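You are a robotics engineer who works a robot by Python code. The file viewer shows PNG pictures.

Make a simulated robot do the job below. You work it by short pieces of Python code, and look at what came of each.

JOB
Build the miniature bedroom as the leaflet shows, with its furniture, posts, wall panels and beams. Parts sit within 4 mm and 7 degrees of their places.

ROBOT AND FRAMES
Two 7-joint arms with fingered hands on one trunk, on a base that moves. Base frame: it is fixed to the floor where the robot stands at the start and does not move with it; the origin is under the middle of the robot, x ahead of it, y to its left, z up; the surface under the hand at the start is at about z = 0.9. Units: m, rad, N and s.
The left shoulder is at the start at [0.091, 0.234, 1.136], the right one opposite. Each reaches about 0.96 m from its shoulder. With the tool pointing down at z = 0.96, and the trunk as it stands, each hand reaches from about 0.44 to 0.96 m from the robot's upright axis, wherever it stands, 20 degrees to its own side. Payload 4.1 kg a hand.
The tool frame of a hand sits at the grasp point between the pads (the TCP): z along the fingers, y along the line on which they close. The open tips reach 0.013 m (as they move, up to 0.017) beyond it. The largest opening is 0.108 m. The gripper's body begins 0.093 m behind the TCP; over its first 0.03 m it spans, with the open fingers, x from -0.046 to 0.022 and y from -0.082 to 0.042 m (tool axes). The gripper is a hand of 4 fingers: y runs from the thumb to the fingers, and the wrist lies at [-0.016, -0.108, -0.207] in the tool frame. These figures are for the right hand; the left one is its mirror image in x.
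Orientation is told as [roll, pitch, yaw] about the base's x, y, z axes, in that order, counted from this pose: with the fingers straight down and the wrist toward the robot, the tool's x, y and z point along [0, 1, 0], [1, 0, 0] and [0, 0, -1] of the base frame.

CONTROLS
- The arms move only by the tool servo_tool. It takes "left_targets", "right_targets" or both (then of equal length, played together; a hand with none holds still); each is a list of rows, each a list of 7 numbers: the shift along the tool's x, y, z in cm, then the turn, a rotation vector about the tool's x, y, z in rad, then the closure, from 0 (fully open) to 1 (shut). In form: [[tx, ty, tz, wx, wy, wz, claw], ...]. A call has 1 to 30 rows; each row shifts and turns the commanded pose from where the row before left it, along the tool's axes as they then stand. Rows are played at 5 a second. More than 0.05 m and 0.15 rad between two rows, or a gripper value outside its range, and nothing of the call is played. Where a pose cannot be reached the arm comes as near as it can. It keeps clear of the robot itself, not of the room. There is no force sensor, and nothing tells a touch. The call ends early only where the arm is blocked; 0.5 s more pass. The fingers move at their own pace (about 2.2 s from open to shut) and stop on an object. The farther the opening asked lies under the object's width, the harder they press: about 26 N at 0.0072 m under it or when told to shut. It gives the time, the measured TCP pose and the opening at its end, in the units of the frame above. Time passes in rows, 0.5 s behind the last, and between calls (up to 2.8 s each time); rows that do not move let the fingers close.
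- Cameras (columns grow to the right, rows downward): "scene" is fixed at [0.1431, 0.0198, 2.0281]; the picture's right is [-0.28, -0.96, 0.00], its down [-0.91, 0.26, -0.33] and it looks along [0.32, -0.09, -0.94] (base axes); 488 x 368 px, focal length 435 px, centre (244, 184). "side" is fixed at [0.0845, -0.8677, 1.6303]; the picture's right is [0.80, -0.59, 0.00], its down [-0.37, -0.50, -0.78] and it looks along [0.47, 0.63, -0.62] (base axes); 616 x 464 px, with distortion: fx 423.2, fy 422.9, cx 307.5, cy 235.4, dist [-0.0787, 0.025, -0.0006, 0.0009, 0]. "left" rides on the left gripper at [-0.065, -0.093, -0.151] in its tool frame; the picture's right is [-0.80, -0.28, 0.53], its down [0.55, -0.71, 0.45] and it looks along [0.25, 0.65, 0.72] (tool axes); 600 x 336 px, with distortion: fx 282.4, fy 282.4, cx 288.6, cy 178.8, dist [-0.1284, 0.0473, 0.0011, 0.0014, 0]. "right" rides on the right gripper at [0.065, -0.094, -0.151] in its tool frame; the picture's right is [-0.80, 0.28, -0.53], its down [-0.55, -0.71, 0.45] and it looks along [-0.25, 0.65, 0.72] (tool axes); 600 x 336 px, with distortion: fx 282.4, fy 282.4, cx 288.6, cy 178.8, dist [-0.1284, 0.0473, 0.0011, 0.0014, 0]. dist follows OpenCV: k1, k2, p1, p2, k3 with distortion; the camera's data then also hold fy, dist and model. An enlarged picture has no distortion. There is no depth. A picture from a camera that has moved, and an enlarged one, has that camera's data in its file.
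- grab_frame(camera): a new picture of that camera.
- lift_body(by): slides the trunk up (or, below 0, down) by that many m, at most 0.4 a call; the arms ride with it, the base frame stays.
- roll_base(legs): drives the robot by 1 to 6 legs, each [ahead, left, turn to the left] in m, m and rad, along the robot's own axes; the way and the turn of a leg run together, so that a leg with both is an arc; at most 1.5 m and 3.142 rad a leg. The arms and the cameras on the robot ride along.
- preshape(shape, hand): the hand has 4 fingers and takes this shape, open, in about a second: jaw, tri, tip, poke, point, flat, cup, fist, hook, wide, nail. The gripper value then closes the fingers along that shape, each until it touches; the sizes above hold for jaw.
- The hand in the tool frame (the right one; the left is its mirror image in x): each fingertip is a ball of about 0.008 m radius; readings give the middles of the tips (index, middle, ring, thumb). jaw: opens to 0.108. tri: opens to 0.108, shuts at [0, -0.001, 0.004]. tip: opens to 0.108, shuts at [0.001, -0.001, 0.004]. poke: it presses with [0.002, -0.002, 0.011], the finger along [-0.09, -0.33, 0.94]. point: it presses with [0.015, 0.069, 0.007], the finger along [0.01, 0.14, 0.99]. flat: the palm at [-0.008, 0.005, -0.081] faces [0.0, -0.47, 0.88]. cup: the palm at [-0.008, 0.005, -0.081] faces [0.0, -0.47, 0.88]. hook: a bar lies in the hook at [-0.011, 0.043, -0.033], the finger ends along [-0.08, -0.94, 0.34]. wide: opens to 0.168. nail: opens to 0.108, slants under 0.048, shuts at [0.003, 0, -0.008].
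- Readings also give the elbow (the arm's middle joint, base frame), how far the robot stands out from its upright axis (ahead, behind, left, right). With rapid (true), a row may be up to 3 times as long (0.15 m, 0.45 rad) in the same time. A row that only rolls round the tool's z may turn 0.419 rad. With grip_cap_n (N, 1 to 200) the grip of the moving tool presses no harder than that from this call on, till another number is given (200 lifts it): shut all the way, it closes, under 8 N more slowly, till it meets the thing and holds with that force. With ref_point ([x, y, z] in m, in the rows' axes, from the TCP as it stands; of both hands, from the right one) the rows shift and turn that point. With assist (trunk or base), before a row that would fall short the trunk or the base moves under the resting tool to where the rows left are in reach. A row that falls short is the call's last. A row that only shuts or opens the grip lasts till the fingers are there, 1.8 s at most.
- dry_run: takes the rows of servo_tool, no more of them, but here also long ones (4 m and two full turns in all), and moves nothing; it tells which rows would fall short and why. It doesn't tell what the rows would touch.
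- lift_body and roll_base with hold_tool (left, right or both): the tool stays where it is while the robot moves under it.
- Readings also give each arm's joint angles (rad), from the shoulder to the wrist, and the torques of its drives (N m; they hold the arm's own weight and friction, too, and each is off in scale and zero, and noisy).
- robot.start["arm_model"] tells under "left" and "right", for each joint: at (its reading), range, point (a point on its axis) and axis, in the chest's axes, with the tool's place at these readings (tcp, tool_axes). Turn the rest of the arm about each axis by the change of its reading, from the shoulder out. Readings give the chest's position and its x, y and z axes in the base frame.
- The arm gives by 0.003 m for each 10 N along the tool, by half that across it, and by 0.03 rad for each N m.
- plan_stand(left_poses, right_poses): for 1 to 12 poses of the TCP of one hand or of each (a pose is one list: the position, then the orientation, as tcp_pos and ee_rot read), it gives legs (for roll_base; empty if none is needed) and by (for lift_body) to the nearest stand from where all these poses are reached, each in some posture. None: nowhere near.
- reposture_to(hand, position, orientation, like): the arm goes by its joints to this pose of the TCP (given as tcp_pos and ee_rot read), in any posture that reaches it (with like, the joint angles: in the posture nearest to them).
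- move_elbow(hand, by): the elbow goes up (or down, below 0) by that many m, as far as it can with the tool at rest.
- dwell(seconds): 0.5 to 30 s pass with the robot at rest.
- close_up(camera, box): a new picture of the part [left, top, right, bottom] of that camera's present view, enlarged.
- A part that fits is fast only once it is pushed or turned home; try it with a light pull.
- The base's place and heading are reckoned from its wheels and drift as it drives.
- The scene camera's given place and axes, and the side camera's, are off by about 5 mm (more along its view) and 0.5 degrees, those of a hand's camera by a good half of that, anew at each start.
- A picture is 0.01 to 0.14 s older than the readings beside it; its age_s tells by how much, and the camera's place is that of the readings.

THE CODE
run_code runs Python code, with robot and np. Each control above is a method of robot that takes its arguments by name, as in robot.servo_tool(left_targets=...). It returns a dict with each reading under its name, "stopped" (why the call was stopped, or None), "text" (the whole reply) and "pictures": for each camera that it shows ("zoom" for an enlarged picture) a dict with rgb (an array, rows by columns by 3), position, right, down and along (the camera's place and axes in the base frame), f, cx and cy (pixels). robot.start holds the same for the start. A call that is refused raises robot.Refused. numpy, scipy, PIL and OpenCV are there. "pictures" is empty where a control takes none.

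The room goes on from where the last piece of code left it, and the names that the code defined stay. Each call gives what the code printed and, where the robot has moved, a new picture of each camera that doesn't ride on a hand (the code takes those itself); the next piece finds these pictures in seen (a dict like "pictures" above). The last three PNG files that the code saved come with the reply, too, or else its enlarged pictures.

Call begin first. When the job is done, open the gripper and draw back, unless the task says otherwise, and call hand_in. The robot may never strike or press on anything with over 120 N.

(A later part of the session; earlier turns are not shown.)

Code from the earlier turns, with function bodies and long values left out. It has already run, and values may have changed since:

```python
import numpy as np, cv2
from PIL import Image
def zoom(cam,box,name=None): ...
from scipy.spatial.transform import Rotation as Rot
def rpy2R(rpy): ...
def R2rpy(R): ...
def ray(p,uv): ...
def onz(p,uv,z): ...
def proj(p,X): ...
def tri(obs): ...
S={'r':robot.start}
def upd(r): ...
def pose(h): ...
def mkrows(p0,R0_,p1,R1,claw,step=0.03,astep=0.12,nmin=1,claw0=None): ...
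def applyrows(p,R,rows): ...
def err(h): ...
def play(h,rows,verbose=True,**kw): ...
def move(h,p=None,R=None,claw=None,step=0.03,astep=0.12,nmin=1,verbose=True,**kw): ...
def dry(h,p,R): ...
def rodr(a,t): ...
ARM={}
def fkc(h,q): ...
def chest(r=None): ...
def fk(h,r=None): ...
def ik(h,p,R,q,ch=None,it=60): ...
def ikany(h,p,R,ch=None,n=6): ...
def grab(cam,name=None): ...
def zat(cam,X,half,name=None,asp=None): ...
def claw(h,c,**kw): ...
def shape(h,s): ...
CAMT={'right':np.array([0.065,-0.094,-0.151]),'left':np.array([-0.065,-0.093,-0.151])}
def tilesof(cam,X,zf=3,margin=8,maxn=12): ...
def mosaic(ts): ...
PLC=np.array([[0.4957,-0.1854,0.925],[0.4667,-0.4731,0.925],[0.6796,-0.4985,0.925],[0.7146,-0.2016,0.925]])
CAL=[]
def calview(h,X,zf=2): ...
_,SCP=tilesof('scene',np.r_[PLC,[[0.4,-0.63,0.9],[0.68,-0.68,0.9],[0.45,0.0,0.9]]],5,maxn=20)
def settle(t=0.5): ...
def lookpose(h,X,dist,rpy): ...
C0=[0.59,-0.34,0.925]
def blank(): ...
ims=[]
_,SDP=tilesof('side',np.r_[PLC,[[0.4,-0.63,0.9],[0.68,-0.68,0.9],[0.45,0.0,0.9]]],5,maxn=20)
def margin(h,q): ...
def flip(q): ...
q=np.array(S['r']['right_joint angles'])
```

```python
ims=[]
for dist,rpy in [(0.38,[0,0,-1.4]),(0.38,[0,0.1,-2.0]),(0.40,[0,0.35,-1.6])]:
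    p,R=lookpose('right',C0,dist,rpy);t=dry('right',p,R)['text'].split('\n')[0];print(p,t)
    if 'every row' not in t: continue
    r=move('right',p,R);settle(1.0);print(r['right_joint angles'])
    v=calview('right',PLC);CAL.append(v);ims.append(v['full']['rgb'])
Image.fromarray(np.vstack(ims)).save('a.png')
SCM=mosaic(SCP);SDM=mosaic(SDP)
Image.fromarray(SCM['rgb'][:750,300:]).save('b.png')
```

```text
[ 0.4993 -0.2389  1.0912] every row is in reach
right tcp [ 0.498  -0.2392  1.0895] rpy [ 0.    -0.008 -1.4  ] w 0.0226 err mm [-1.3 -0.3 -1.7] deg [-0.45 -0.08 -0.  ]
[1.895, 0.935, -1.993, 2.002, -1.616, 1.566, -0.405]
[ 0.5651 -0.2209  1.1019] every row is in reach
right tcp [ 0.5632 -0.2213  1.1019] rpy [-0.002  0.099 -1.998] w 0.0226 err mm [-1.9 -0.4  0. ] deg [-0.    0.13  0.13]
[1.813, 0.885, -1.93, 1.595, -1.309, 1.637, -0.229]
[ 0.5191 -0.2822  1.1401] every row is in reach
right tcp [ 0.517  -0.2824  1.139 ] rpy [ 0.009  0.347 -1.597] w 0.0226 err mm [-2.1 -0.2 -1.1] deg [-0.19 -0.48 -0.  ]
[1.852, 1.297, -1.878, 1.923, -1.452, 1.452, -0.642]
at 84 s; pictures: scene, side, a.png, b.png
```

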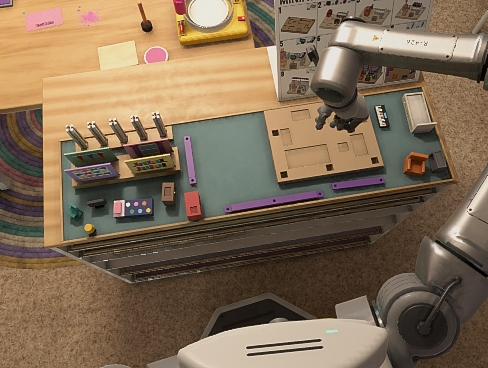

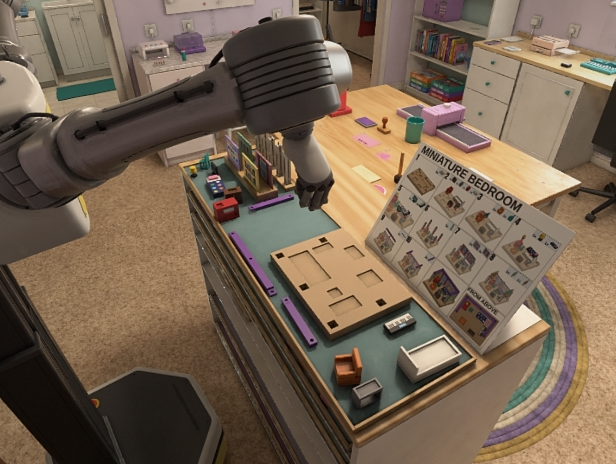

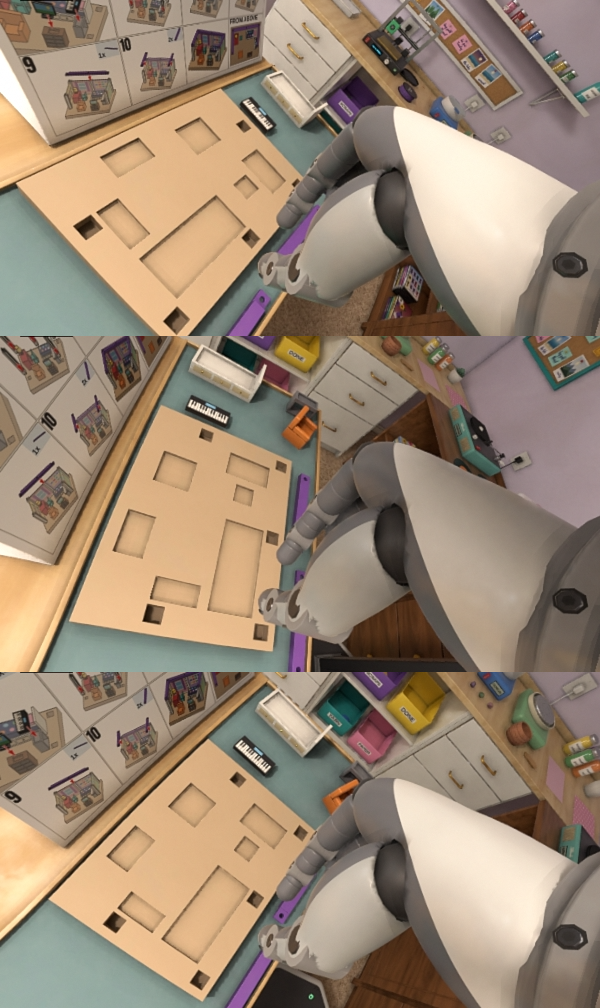

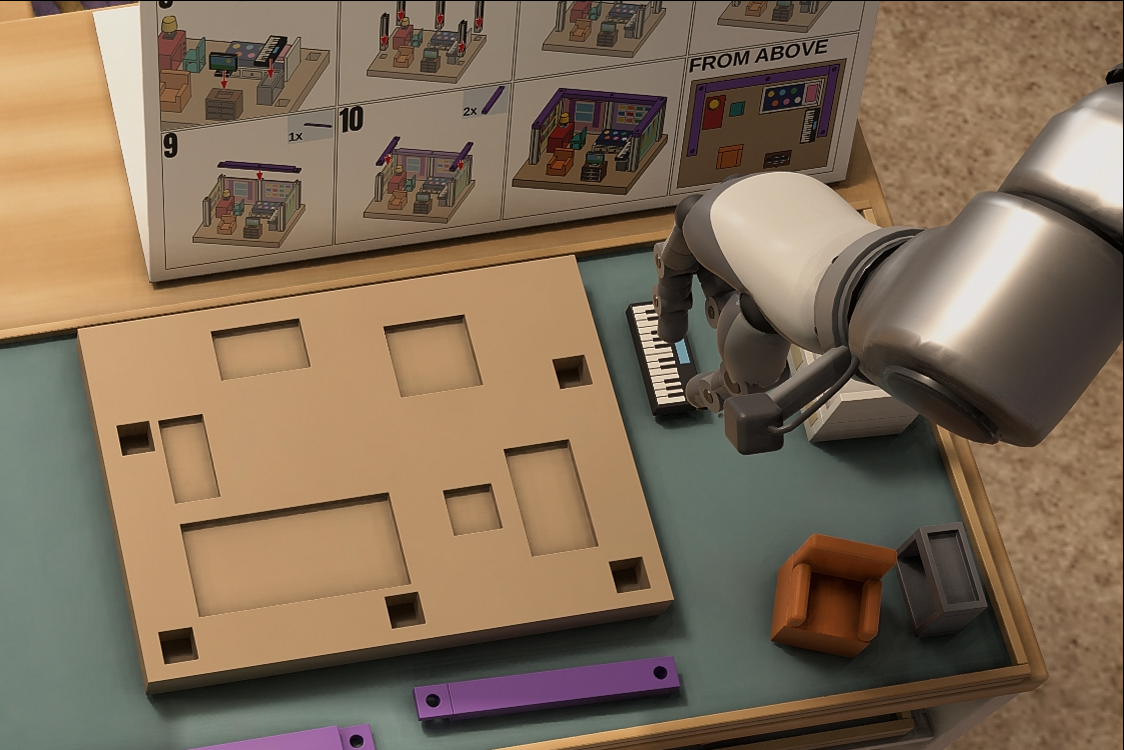

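```python
from scipy.optimize import least_squares
from scipy import ndimage as ndi
def Rz(a): return np.array([[np.cos(a),-np.sin(a),0],[np.sin(a),np.cos(a),0],[0,0,1.]])
def camR(p): return np.stack([p['right'],p['down'],p['along']],1)
def withpose(p,c,R):
    o=dict(p);o['position']=c;o['right'],o['down'],o['along']=R[:,0],R[:,1],R[:,2];return o
def ortho(R):
    u,_,v=np.linalg.svd(R);return u@v
def rect(a,b,la,lb,z):
    c=np.array([[a+la/2,b+lb/2,z],[a+la/2,b-lb/2,z],[a-la/2,b-lb/2,z],[a-la/2,b+lb/2,z]])
    return np.stack([c,np.roll(c,-1,0)],1)
def boxsegs(a,b,la,lb,z0,z1,bottom=True):
    t=rect(a,b,la,lb,z1);bt=rect(a,b,la,lb,z0);v=np.stack([t[:,0],bt[:,0]],1)
    return np.concatenate([t,v,bt] if bottom else [t,v])
def prep(p,sig=0.8):
    if 'sm' not in p: p['sm']=cv2.GaussianBlur(np.sqrt(p['rgb'].astype(np.float32)+8)*16,(0,0),sig)
    return p['sm']
def findedges(p,X,T,rng,pol=None,thr=2.0,prior=True):
    # X points, T tangents (3d) -> found pixel, normal, ok, strength
    sm=prep(p);h,w=sm.shape[:2]
    uv=proj(p,X).reshape(-1,2);t=proj(p,X+T*1e-3).reshape(-1,2)-uv;t/=np.maximum(1e-9,np.linalg.norm(t,axis=1,keepdims=True));n=np.stack([-t[:,1],t[:,0]],1)
    s=np.arange(-rng-1,rng+1.01,0.5);prof=0
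    for k in (-2,-1,0,1,2):
        g=(uv[:,None]+n[:,None]*s[None,:,None]+t[:,None]*k).astype(np.float32)
        prof=prof+cv2.remap(sm,g[...,0],g[...,1],cv2.INTER_LINEAR,borderMode=cv2.BORDER_REPLICATE)/5
    d=prof[:,2:]-prof[:,:-2];s2=s[1:-1];m=np.linalg.norm(d,axis=2)/np.sqrt(3)
    if pol is not None: m=np.where((d.sum(2)*np.reshape(pol,(-1,1)))>=0,m,0)
    pk=np.zeros_like(m,bool);pk[:,1:-1]=(m[:,1:-1]>=m[:,:-2])&(m[:,1:-1]>m[:,2:])
    sc_=np.where(pk,np.minimum(m,12)**0.7*(np.exp(-0.5*(s2/(rng*0.7))**2) if prior else 1),0)
    i=np.clip(sc_.argmax(1),1,len(s2)-2);r_=np.arange(len(i));a,b,c=m[r_,i-1],m[r_,i],m[r_,i+1]
    off=s2[i]+0.5*np.clip(0.5*(a-c)/np.minimum(a-2*b+c,-1e-6),-1,1)
    ok=(sc_.max(1)>0)&(b>thr)&(uv[:,0]>rng+3)&(uv[:,0]<w-rng-4)&(uv[:,1]>rng+3)&(uv[:,1]<h-rng-4)
    if 'valid' in p:
        if 'vd' not in p: p['vd']=cv2.distanceTransform(p['valid'].astype(np.uint8),cv2.DIST_L2,3)
        ii=np.clip(uv.round().astype(int),0,[w-1,h-1]);ok&=p['vd'][ii[:,1],ii[:,0]]>min(rng,4)+1
    return uv+n*off[:,None],n,ok,b
def draw(p,segs,col=(0,255,0),im=None,sc=1):
    im=(p['rgb'].copy() if sc==1 else cv2.resize(p['rgb'],None,fx=sc,fy=sc,interpolation=cv2.INTER_CUBIC)) if im is None else im
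    for s in segs:
        if min((s-p['position'])@p['along'])<0.02: continue
        a=(proj(p,s)+0.5)*sc-0.5
        if np.abs(a).max()>1e4: continue
        cv2.line(im,tuple((a[0]*16).round().astype(int).tolist()),tuple((a[1]*16).round().astype(int).tolist()),col,1,cv2.LINE_AA,4)
    return im
o=np.array([300,0])
cs=[tri([(SCM,np.array(a)+o),(SDM,b)]) for a,b in (((78,328),(850,195)),((574,254),(1201,535)),((674,600),(797,720)),((146,683),(498,320)))]
print(cs)
zt=np.mean([c[0][2] for c in cs])
C=onz(SCM,np.array([(78,328),(574,254),(674,600),(146,683)])+o,zt);cen=C.mean(0);d=(C[0]+C[1]-C[2]-C[3]);yaw=np.arctan2(d[1],d[0])
PK=dict(dresser=[(211,331),(299,319),(311,367),(222,380)],armchair=[(384,326),(464,315),(483,384),(403,397)],stand=[(158,420),(202,414),(220,496),(175,503)],bed=[(180,524),(388,492),(410,584),(200,617)],chair=[(443,490),(491,484),(502,528),(454,535)],desk=[(504,449),(568,439),(598,546),(532,556)],
 hFL=[(116,425),(148,421),(154,452),(122,457)],hFR=[(552,359),(583,354),(592,385),(561,389)],hNL=[(159,631),(192,627),(198,659),(165,664)],hNM=[(385,596),(418,592),(425,624),(392,628)],hNR=[(609,561),(641,557),(650,587),(618,592)],plate=[(78,328),(574,254),(674,600),(146,683)])
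PM={}
for k,c in PK.items():
    L=(onz(SCM,np.array(c)+o,zt)-cen)@Rz(yaw)
    PM[k]=np.array([L[:,0].mean(),L[:,1].mean(),(L[0,0]+L[1,0]-L[2,0]-L[3,0])/2,(L[0,1]+L[3,1]-L[1,1]-L[2,1])/2]);print(k,(PM[k]*1000).round(1))
print(cen,np.degrees(yaw))
PLATE=np.r_[cen,yaw]
def platesegs(PLATE=None,PM_=None):
    P_=globals()['PLATE'] if PLATE is None else PLATE;M=PM_ or PM
    s=np.concatenate([rect(*M[k],0) for k in M]);return s@Rz(P_[3]).T+P_[:3]
for v in CAL: v['m']=mosaic(v['tiles'])
Image.fromarray(draw(SDM,platesegs())[150:800,450:1250]).save('a.png')
Image.fromarray(draw(CAL[3]['m'],platesegs())).save('b.png');Image.fromarray(draw(CAL[6]['m'],platesegs())).save('c.png')
```

```text
[(array([ 0.6994, -0.1989,  0.9445]), [6.94, 6.94]), (array([ 0.6665, -0.4849,  0.9427]), [7.73, 7.73]), (array([ 0.4522, -0.459 ,  0.9451]), [6.83, 6.83]), (array([ 0.4879, -0.1726,  0.9434]), [5.36, 5.36])]
dresser [77.3 45.  31.1 50.8]
armchair [ 58.4 -50.2  44.9  46.2]
stand [17.1 97.8 51.  25. ]
bed [-48.4  51.6  55.3 116.2]
chair [-37.5 -50.   27.   26.9]
desk [-37.  -94.   65.2  36.7]
hFL [ 33.4 125.   19.6  18. ]
hFR [  36.1 -124.7   19.4   17.9]
hNL [-90.8 124.   18.8  17.9]
hNM [-89.8  -0.4  18.7  18.1]
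hNR [ -88.4 -125.2   18.1   17.8]
plate [  0.   -0.  216.  289.4]
[ 0.5835 -0.3314  0.9439] -7.1616279584596265
at 84 s; pictures: a.png, b.png, c.png
```

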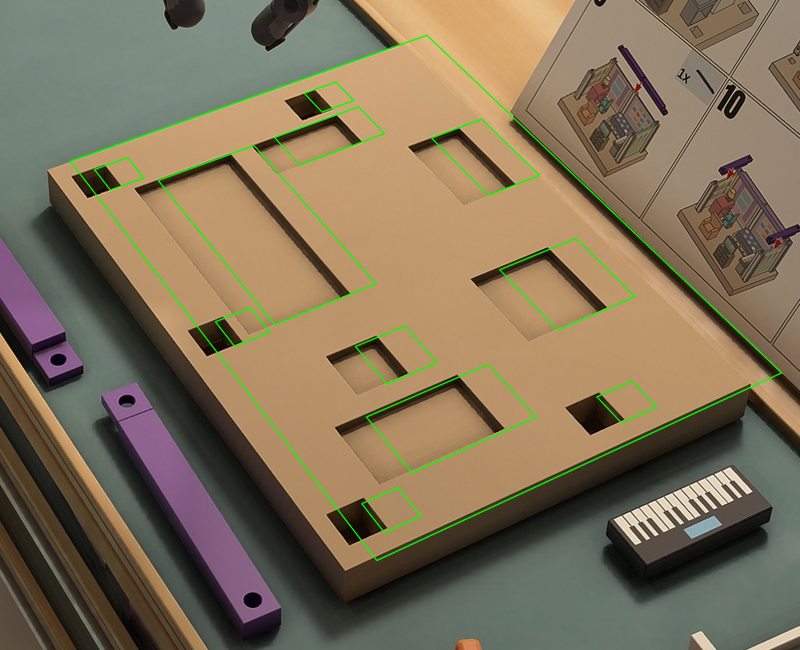

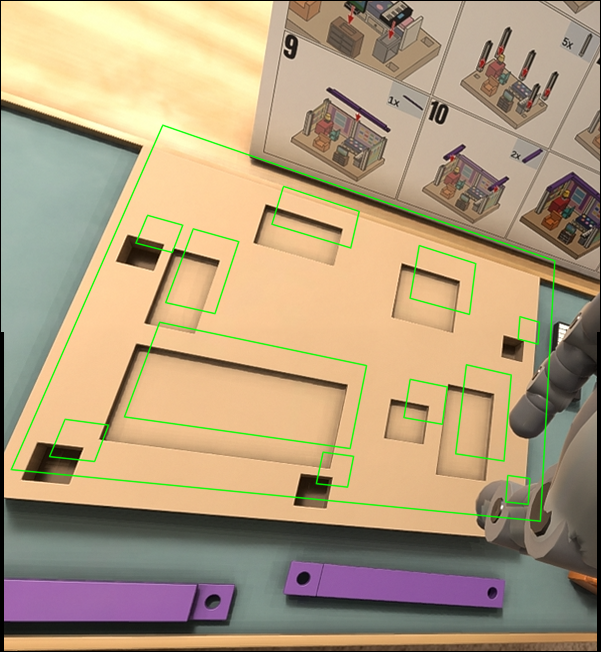

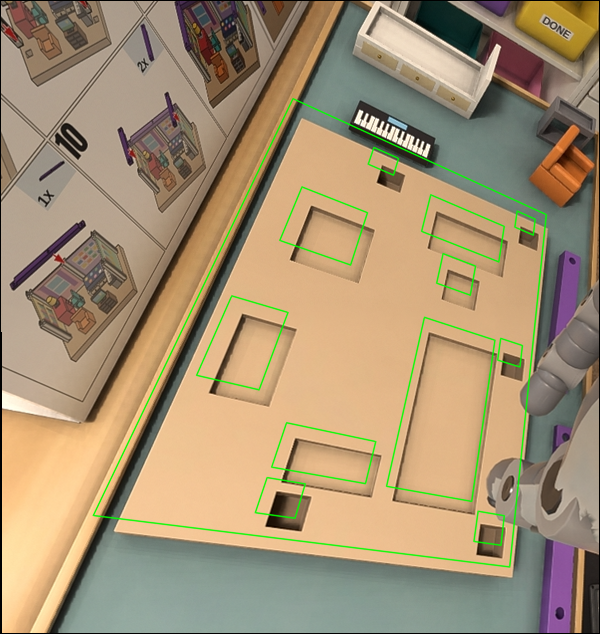

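```python
A,B=CAL[3]['m'],CAL[6]['m']
pts=[tri([(A,a),(B,b)]) for a,b in (((141,147),(114,531)),((541,279),(303,119)),((5,497),(512,577)),((347,384),(428,333)))]
print(pts)
FL,FR,NL=[p[0] for p in pts[:3]]
PLATE=np.r_[(FR+NL)/2,np.arctan2(*(FL-NL)[[1,0]])];PLATE[2]=np.mean([p[0][2] for p in pts]);print(PLATE,np.linalg.norm(FL-FR),np.linalg.norm(FL-NL))
s_=np.linalg.norm(FR-NL)/np.hypot(*PM['plate'][2:]);print(s_)
for k in PM: PM[k]=PM[k]*s_
def sample(segs,ds=0.003,end=0.0015):
    I=[];F=[]
    for i,s in enumerate(segs):
        L=np.linalg.norm(s[1]-s[0]);e=min(end/L,0.3);n=int(np.clip(L/ds,2,40))
        F+=list(np.linspace(e,1-e,n));I+=[i]*n
    return np.array(I),np.array(F)
def at(segs,I,F):
    d=segs[I,1]-segs[I,0];return segs[I,0]+d*F[:,None],d/np.linalg.norm(d,axis=1,keepdims=True)
def dcam(p,x): return withpose(p,p['position']+x[:3],Rot.from_rotvec(x[3:6]).as_matrix()@ortho(camR(p)))
def pnp(p,X,uv):
    f=lambda x:np.r_[(proj(dcam(p,x),X)-uv).ravel(),x[:3]/0.01,x[3:]/0.02]
    s=least_squares(f,np.zeros(6),x_scale=0.01);print('pnp',s.x,np.abs(s.fun[:-6]).max());return dcam(p,s.x)
cw=platesegs()[-4:,0]
SC1=pnp(SCM,cw,np.array(PK['plate'])+o);SD1=pnp(SDM,cw,np.array([(850,195),(1201,535),(797,720),(498,320)]))
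HANDPOLY=np.array([(272,215),(290,175),(325,135),(360,98),(400,98),(600,180),(600,336),(250,336),(250,250)])
def handmask(full,X,poly=HANDPOLY):
    uv=proj(full,X).reshape(-1,2)
    return np.array([cv2.pointPolygonTest(poly.astype(np.float32),(float(a),float(b)),False)<0 for a,b in uv])&(uv[:,0]>2)&(uv[:,0]<598)&(uv[:,1]>2)&(uv[:,1]<334)
def platepol(p,X,T,I):
    # sign so that only steps from bright top to darker inside count
    uv=proj(p,X);t=proj(p,X+T*1e-3)-uv;n=np.stack([-t[:,1],t[:,0]],1)
    inw=np.cross(T,[0,0,1.]);u=proj(p,X+inw*1e-3)-uv
    s=-np.sign((u*n).sum(1));return np.where(I>=44,0,s)
def fitcam_plate(p,full=None,rngs=(14,8,4,3),extra=None):
    segs=platesegs();I,F=sample(segs);X,T=at(segs,I,F)
    vis=np.ones(len(X),bool) if full is None else handmask(full,X)
    if extra is not None: vis&=extra(X)
    prep(p);q=p;x=np.zeros(6)
    for rg in rngs:
        uv,n,ok,b=findedges(q,X,T,rg,platepol(q,X,T,I),thr=3);ok&=vis
        f=lambda x:np.r_[((proj(dcam(p,x),X[ok])-uv[ok])*n[ok]).sum(1),x[:3]/0.01,x[3:]/0.02]
        s=least_squares(f,x,loss='cauchy',f_scale=max(0.5,rg/6),x_scale=0.01);x=s.x;q=dcam(p,x)
    return q,x,np.median(np.abs(s.fun[:-6])),ok.sum()
for v in CAL:
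    v['fit'],x,e,n=fitcam_plate(v['m'],v['full']);print((x[:3]*1000).round(1),np.degrees(x[3:]).round(2),round(e,2),n)
SC1,x,e,n=fitcam_plate(SC1);print(x,e,n);SD1,x,e,n=fitcam_plate(SD1);print(x,e,n)
Image.fromarray(draw(SD1,platesegs())[150:800,450:1250]).save('a.png')
Image.fromarray(np.hstack([draw(v['fit'],platesegs())[:560,:590] for v in CAL[:3]])).save('b.png')
```

```text
[(array([ 0.6995, -0.1927,  0.9305]), [2.99, 2.99]), (array([ 0.6626, -0.4854,  0.9277]), [1.92, 1.92]), (array([ 0.4825, -0.1683,  0.9239]), [0.59, 0.59]), (array([ 0.5531, -0.328 ,  0.9297]), [2.2, 2.2])]
[ 0.5725 -0.3269  0.9279 -0.1118] 0.2951274516403765 0.2184838375260628
1.0099042111322751
pnp [-0.0111 -0.0063  0.0046  0.0102  0.0077  0.0089] 1.2565809175320055
pnp [-0.0069 -0.009   0.0014 -0.0077 -0.0062  0.009 ] 1.875268245993766
[ 3.8 -3.9  0.1] [-0.67  0.5   1.14] 0.4 549
[ 1.7 -5.4 -1.1] [-0.46  0.07  0.94] 0.33 573
[ 1.8 -1.4  0.1] [-0.67  0.11  1.13] 0.37 593
[ 0.7 -3.1 -2.2] [-0.64  0.32  1.21] 0.32 561
[-3.9 -2.1 -3.3] [-0.31  0.05  1.21] 0.41 589
[-7.1 -0.6 -2.6] [-0.07 -0.06  1.2 ] 0.36 585
[-6.2 -1.2 -1.3] [ 0.4  -0.07  1.17] 0.4 574
[-5.3 -1.  -1.9] [-0.03 -0.27  1.36] 0.35 621
[-0.0067  0.0119 -0.0107 -0.0123 -0.0065  0.0017] 0.3645617861948165 658
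[ 0.0193 -0.0081  0.0038  0.0034  0.0154  0.0134] 0.37321596317916816 625
at 84 s; pictures: a.png, b.png
```

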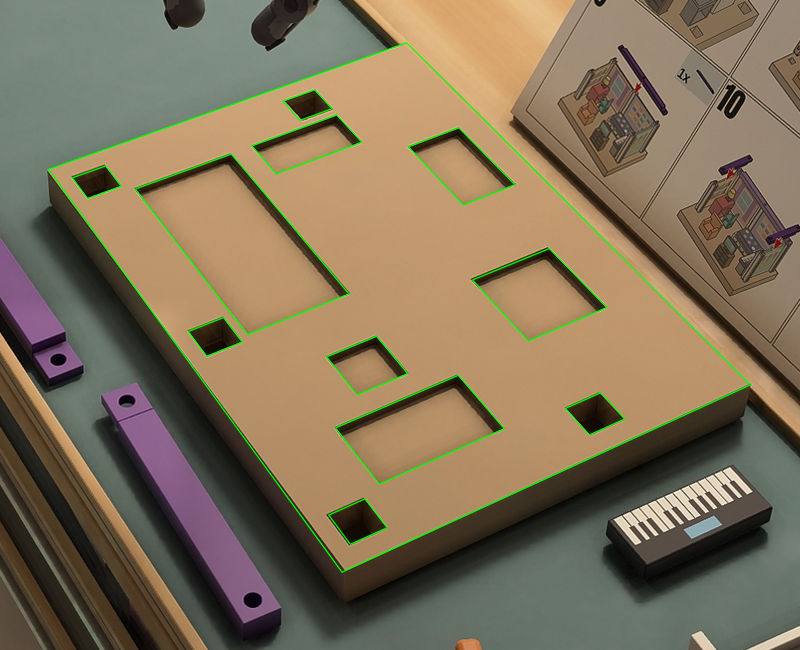

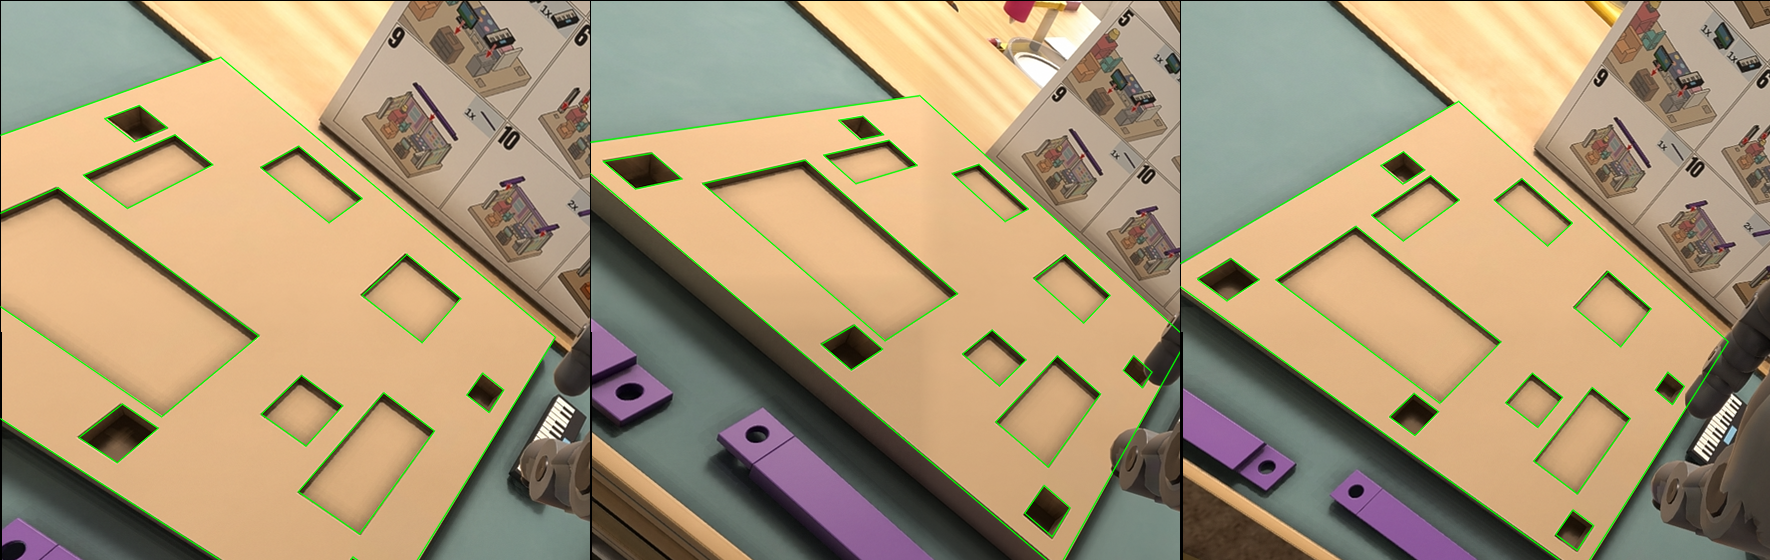

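```python
keys=list(PM)
SC0={k:v for k,v in SCM.items()};SD0={k:v for k,v in SDM.items()}
def handcam(p,xm,xv,tcp):
    R=ortho(camR(p));c=p['position']+R@xm[:3];R=R@Rot.from_rotvec(xm[3:]).as_matrix()
    dR=Rot.from_rotvec(xv[3:]).as_matrix()
    return withpose(p,tcp+xv[:3]+dR@(c-tcp),dR@R)
def unpack(x):
    pl=x[:4];M={k:x[4+4*i:8+4*i] for i,k in enumerate(keys)};j=4+4*len(keys)
    xm=x[j:j+6];cams=[dcam(SC0,x[j+6:j+12]),dcam(SD0,x[j+12:j+18])]+[handcam(v['m'],xm,x[j+18+6*i:j+24+6*i],v['meas'][0]) for i,v in enumerate(CAL)]
    return pl,M,cams,j
x=np.r_[PLATE,np.concatenate([PM[k] for k in keys]),np.zeros(18+6*len(CAL))]
cams=[SC1,SD1]+[v['fit'] for v in CAL];pl,M=PLATE,PM
I,F=sample(platesegs())
for it in range(3):
    X,T=at(platesegs(pl,M),I,F);obs=[]
    for i,q in enumerate(cams):
        uv,n,ok,b=findedges(q,X,T,3,platepol(q,X,T,I),thr=3)
        if i>=2: ok&=handmask(CAL[i-2]['full'],X)
        obs.append((uv[ok],n[ok],ok))
    def f(x):
        pl,M,cams,j=unpack(x);X,_=at(platesegs(pl,M),I,F)
        r=[np.arcsinh(((proj(q,X[ok])-uv)*n).sum(1)/0.3)*0.25 for q,(uv,n,ok) in zip(cams,obs)]
        sg=np.r_[[0.003]*3,[0.006]*3,[0.006]*3,[0.009]*3,[0.006]*3,[0.009]*3,np.tile([0.0012]*3+[0.003]*3,len(CAL))]
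        return np.r_[np.concatenate(r),x[j:]/sg,M['plate'][:2]/1e-5]
    s=least_squares(f,x,x_scale=0.003,max_nfev=25);x=s.x;pl,M,cams,j=unpack(x);print(s.cost)
PLATE=pl.copy();PM={k:M[k].copy() for k in M};XM={'right':x[j:j+6].copy()};XF={'scene':x[j+6:j+12].copy(),'side':x[j+12:j+18].copy()}
print(PLATE,np.degrees(PLATE[3]));[print(k,(PM[k]*1000).round(2)) for k in PM]
fm=lambda v:str((v[:3]*1000).round(1))+str(np.degrees(v[3:6]).round(2))
print('mount',fm(XM['right']),'scene',fm(XF['scene']),'side',fm(XF['side']))
X,_=at(platesegs(),I,F)
print([round(np.median(np.abs(((proj(q,X[ok])-uv)*n).sum(1))),2) for q,(uv,n,ok) in zip(cams,obs)])
Rn=np.array([[-0.80,0.28,-0.53],[-0.55,-0.71,0.45],[-0.25,0.65,0.72]]).T
mt=[(v['meas'][1].T@(v['m']['position']-v['meas'][0]),v['meas'][1].T@ortho(camR(v['m']))) for v in CAL]
print(np.array([m[0] for m in mt])*1000)
MT={'right':(np.mean([m[0] for m in mt],0),ortho(np.mean([m[1] for m in mt],0)))}
c_,R_=MT['right'];MT['right']=(c_+R_@XM['right'][:3],R_@Rot.from_rotvec(XM['right'][3:]).as_matrix())
def cam2tcp(h,q):
    c_,R_=MT[h];R=camR(q)@R_.T;return q['position']-R@c_,R
def dpose(a,b): return np.r_[a[0]-b[0],Rot.from_matrix(a[1]@b[1].T).as_rotvec()]
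for v,q in zip(CAL,cams[2:]):
    t=cam2tcp('right',q);v['true']=t;print('true-cmd',fm(dpose(t,v['cmd'])),' true-meas',fm(dpose(t,v['meas'])))
```

```text
54.689405562294546
42.125867883262785
42.02016201312548
[ 0.5722 -0.3261  0.9323 -0.1268] -7.267208079178396
dresser [77.99 44.97 31.32 51.41]
armchair [ 57.91 -50.    45.23  47.32]
stand [17.97 97.94 51.21 25.42]
bed [-47.96  51.99  55.35 117.4 ]
chair [-37.97 -49.95  27.36  27.42]
desk [-37.99 -93.95  65.4   37.54]
hFL [ 35.06 124.89  18.66  18.51]
hFR [  35.04 -124.99   18.64   18.6 ]
hNL [-89.93 124.98  18.64  18.64]
hNM [-89.93   0.04  18.66  18.64]
hNR [ -89.98 -124.96   18.72   18.61]
plate [ -0.     0.   215.89 289.87]
mount [ 1.1 -0.9  1.4][-0.14  0.23 -0.18] scene [-4.7 -0.7 -0.8][ 0.57  0.32 -0.44] side [ 1.1 -2.2 -2. ][-0.08  0.19  0.06]
[np.float64(0.07), np.float64(0.13), np.float64(0.07), np.float64(0.1), np.float64(0.07), np.float64(0.07), np.float64(0.09), np.float64(0.07), np.float64(0.08), np.float64(0.07)]
[[  65.2479  -91.6875 -152.0133]
 [  66.1829  -92.8963 -152.3799]
 [  64.6386  -92.0325 -151.3378]
 [  66.0581  -93.5565 -152.5747]
 [  65.3007  -91.841  -152.3352]
 [  65.93    -90.9752 -151.7326]
 [  65.5166  -93.3215 -151.8196]
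 [  65.0927  -92.4493 -152.0693]]
true-cmd [-2.8 -3.9 -0.7][0.08 0.05 0.07]  true-meas [ 0.4 -1.   0.3][-0.09 -0.01  0.02]
true-cmd [-3.4 -1.5  0.5][-0.29 -0.03 -0.02]  true-meas [0.1 1.  0.3][ 0.05 -0.05  0.  ]
true-cmd [-3.1 -1.8  0.5][-0.04  0.06  0.31]  true-meas [0.1 0.3 0.3][ 0.07 -0.05  0.01]
true-cmd [-1.2 -0.3 -0.2][-0.19 -0.13  0.11]  true-meas [-0.4 -0.1  0.4][-0.16  0.05  0.12]
true-cmd [-1.7 -0.6 -2.4][-0.05 -0.19  0.15]  true-meas [ 0.2 -1.1 -0.1][-0.07  0.02 -0.  ]
true-cmd [-1.5 -0.5 -1.3][-0.34 -0.09 -0.01]  true-meas [-0.  -0.1 -0. ][ 0.11 -0.01 -0.07]
true-cmd [-2.  -0.1 -0.5][ 0.01 -0.03  0.2 ]  true-meas [ 0.1  0.3 -0.9][ 0.06 -0.05 -0.03]
true-cmd [-2.2  0.3 -0.8][-0.27 -0.45 -0.12]  true-meas [0.4 0.8 0.2][ 0.03 -0.08 -0.04]
at 84 s; pictures: none, as the robot has not moved
```

```python
NOM={'scene':SC0,'side':SD0}
def fixcal(cam,p):
    q=dcam(NOM[cam],XF[cam]);return withpose(p,q['position'],camR(q))
def fview(cam,X,zf=6,margin=8,maxn=20):
    full,ts=tilesof(cam,X,zf,margin,maxn);m=fixcal(cam,mosaic(ts));m['cam']=cam;return m
def tcp2cam(h,p,R):
    c_,R_=MT[h];return p+R@c_,R@R_
def hview(h,X,zf=3,margin=10,maxn=12):
    full,ts=tilesof(h,X,zf,margin,maxn);m=mosaic(ts)
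    m=handcam(m,XM[h],np.zeros(6),np.zeros(3));m['full']=handcam(full,XM[h],np.zeros(6),np.zeros(3));m['cam']=h
    return m
LG=[[0.48,0.42,0.9],[0.75,0.38,1.05],[0.45,0.0,0.9],[0.72,-0.02,0.9]]
SCL=fview('scene',LG);SDL=fview('side',LG)
SCR=fixcal('scene',SCM);SDR=fixcal('side',SDM)
Image.fromarray(SCL['rgb']).save('a.png');Image.fromarray(SDL['rgb']).save('b.png')
```

```text
at 84 s; pictures: a.png, b.png
```

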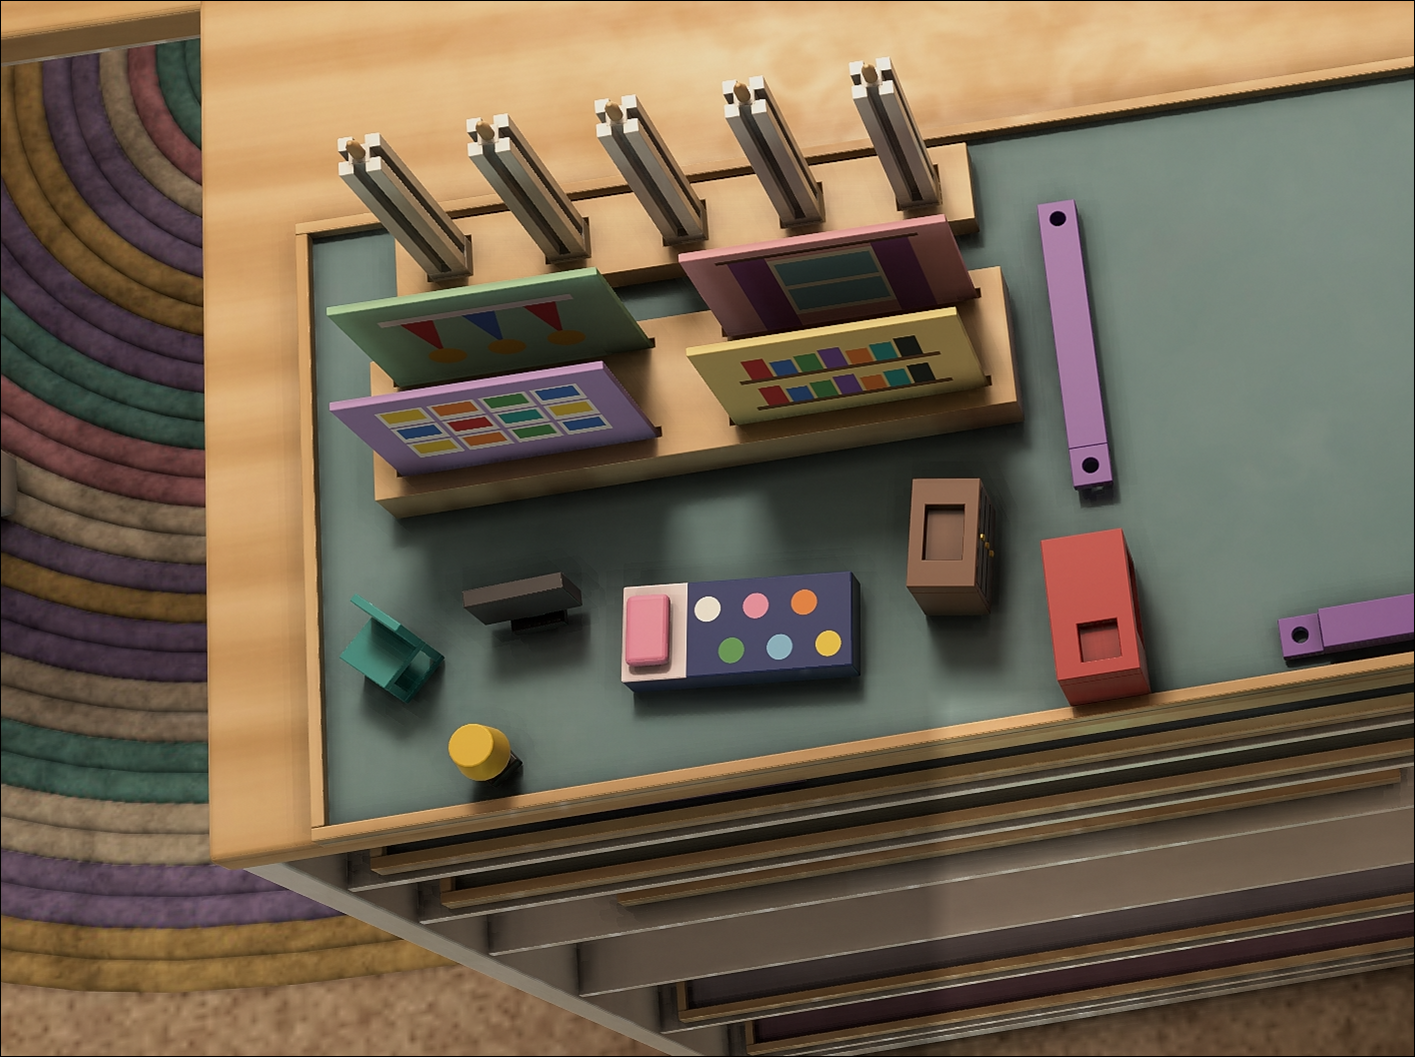

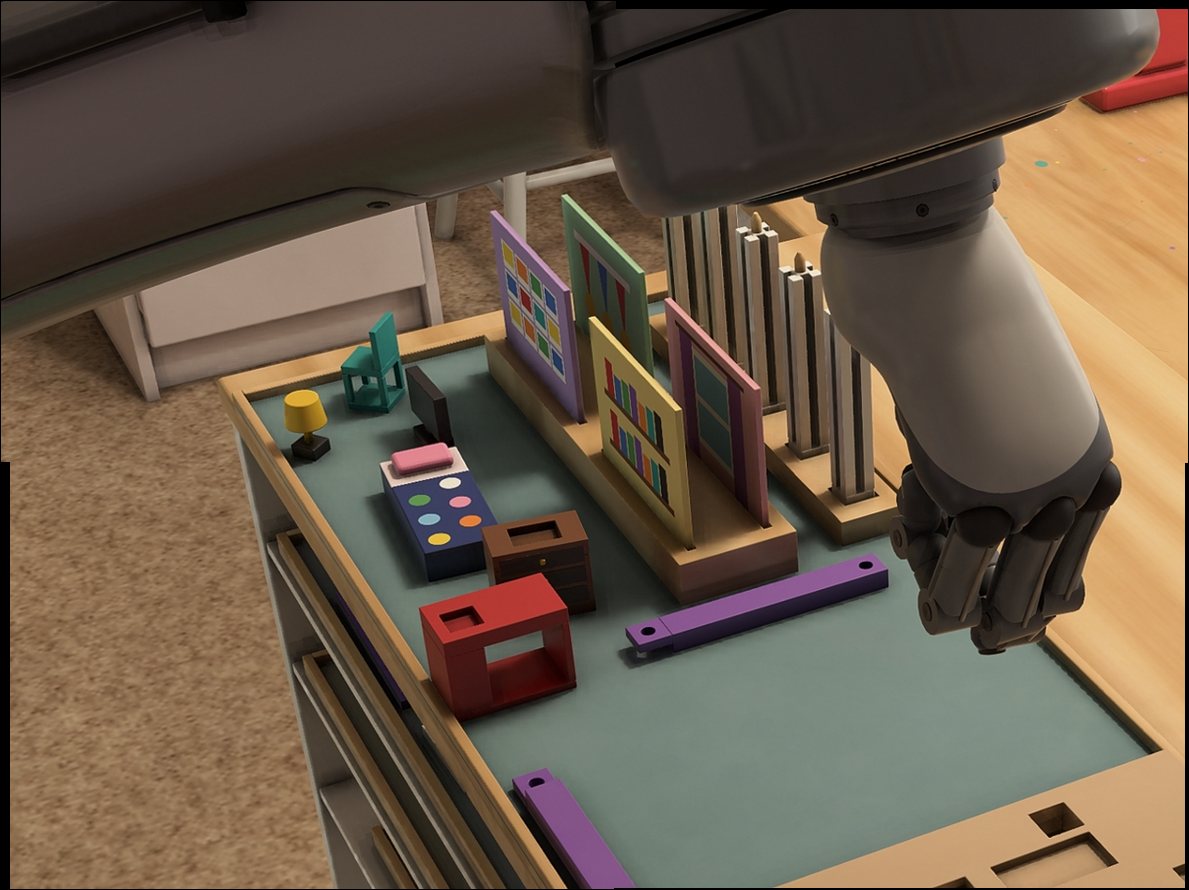

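```python
def T2(nm,a,b,A=None,B=None):
    X,e=tri([(A or SCL,a),(B or SDL,b)]);print(nm,X,e);return X
T2('desk top FL',(1041,540),(541,572));T2('desk top FR',(1122,529),(567,607));T2('desk top NR',(1139,668),(442,643));T2('desk top NL',(1058,680),(419,607));T2('desk bot NR',(1149,693),(459,720))
T2('dres FL',(913,479),(575,510));T2('dres FR',(980,478),(588,538));T2('dres NR',(976,585),(492,557));T2('dres NL',(907,586),(482,528))
T2('matt FR',(852,571),(511,533));T2('matt NR',(852,664),(423,553));T2('matt NL',(622,683),(379,464));T2('matt FL',(623,588),(457,447));T2('matt bot NR',(859,675),(428,581))
T2('yellow R',(955,308),(682,405));T2('yellow L',(686,348),(593,316));T2('pink R',(944,215),(761,387));T2('pink L',(679,255),(671,298));T2('purple R',(602,361),(571,289));T2('purple L',(330,403),(496,210));T2('green R',(598,268),(646,272));T2('green L',(327,308),(566,194))
T2('pin4',(741,86),(800,252));T2('pin3',(613,104),(756,211))
T2('rack top NR',(1021,401),(679,567));T2('rack top FR',(1001,266),(798,531));T2('rack bot NR',(1023,420),(682,604));T2('prack NR',(975,218),(839,522))
T2('beam hole N',(1090,465),(647,631));T2('beam hole F',(1057,218),(866,565));T2('long hole L',(1300,634),(536,782))
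T2('lamp top',(470,745),(302,397));T2('tv top R',(560,573),(445,398));T2('chair back L',(356,596),(389,312));T2('tray NL',(311,828),(230,391))
o=np.array([300,0])
def T3(nm,a,b): return T2(nm,np.array(a)+o,b,SCR,SDR)
T3('plate bot NR',(674,611),(795,751));T3('stand FL',(919,528),(1020,938));T3('stand FR',(963,522),(1058,987));T3('stand NR',(987,606),(941,1047));T3('stand NL',(943,612),(904,994))
T3('beam2 L',(433,700),(577,550));T3('beam2 R',(660,672),(703,750));T3('long R',(356,740),(508,510));T3('key FL',(629,303),(1184,615))
T3('arm back L',(816,536),(917,791));T3('arm back R',(893,555),(940,889));T3('arm bot NR',(853,656),(833,978));
```

```text
desk top FL [0.5169 0.0769 0.9574] [0.14, 0.14]
desk top FR [0.5119 0.0417 0.9574] [0.38, 0.38]
desk top NR [0.4489 0.0506 0.9574] [0.13, 0.13]
desk top NL [0.4538 0.0851 0.9573] [0.2, 0.2]
desk bot NR [0.4506 0.0505 0.9102] [0.54, 0.54]
dres FL [0.5622 0.1244 0.9531] [0.2, 0.2]
dres FR [0.554  0.0959 0.9536] [0.19, 0.19]
dres NR [0.5062 0.1092 0.9537] [0.06, 0.06]
dres NL [0.5151 0.1381 0.9528] [0.3, 0.3]
matt FR [0.5398 0.1627 0.9268] [2.0, 2.0]
matt NR [0.4952 0.1723 0.9276] [0.28, 0.28]
matt NL [0.5168 0.2716 0.9263] [0.22, 0.22]
matt FL [0.5603 0.2628 0.9259] [0.54, 0.54]
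matt bot NR [0.4954 0.173  0.9094] [0.11, 0.11]
yellow R [0.6073 0.0834 1.0182] [1.06, 1.06]
yellow L [0.6216 0.1971 1.0166] [0.23, 0.23]
pink R [0.6514 0.0781 1.0165] [0.65, 0.65]
pink L [0.6661 0.1915 1.0156] [0.46, 0.46]
purple R [0.6271 0.2323 1.0162] [0.51, 0.51]
purple L [0.6412 0.3457 1.0161] [0.31, 0.31]
green R [0.6703 0.2259 1.0159] [0.78, 0.78]
green L [0.6843 0.3402 1.0163] [0.05, 0.05]
pin4 [0.721  0.1455 1.0446] [0.66, 0.66]
pin3 [0.7275 0.1993 1.0461] [0.69, 0.69]
rack top NR [0.5917 0.0708 0.9345] [0.08, 0.08]
rack top FR [0.6602 0.0636 0.9339] [0.48, 0.48]
rack bot NR [0.5928 0.0734 0.9095] [0.02, 0.02]
prack NR [0.691  0.07   0.9251] [0.2, 0.2]
beam hole N [0.5582 0.0489 0.9202] [0.09, 0.09]
beam hole F [0.6828 0.0331 0.9199] [0.12, 0.12]
long hole L [ 0.4556 -0.0211  0.9147] [0.03, 0.03]
lamp top [0.5025 0.3354 0.9446] [0.51, 0.51]
tv top R [0.5669 0.2837 0.9459] [0.04, 0.04]
chair back L [0.575  0.3659 0.9631] [0.1, 0.1]
tray NL [0.4915 0.4166 0.9172] [2.77, 2.77]
plate bot NR [ 0.4445 -0.4599  0.9179] [0.1, 0.1]
stand FL [ 0.443  -0.5919  0.9479] [0.25, 0.25]
stand FR [ 0.4391 -0.6151  0.9497] [0.43, 0.43]
stand NR [ 0.3907 -0.607   0.9485] [0.01, 0.01]
stand NL [ 0.3943 -0.5836  0.9477] [0.18, 0.18]
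beam2 L [ 0.4333 -0.3148  0.9208] [0.13, 0.13]
beam2 R [ 0.4131 -0.4381  0.9201] [0.01, 0.01]
long R [ 0.4252 -0.269   0.9139] [0.29, 0.29]
key FL [ 0.6272 -0.5069  0.9213] [0.06, 0.06]
arm back L [ 0.4488 -0.5285  0.9632] [1.11, 1.11]
arm back R [ 0.428  -0.5647  0.9603] [0.83, 0.83]
arm bot NR [ 0.3938 -0.5466  0.9102] [0.05, 0.05]
at 84 s; pictures: none, as the robot has not moved
```

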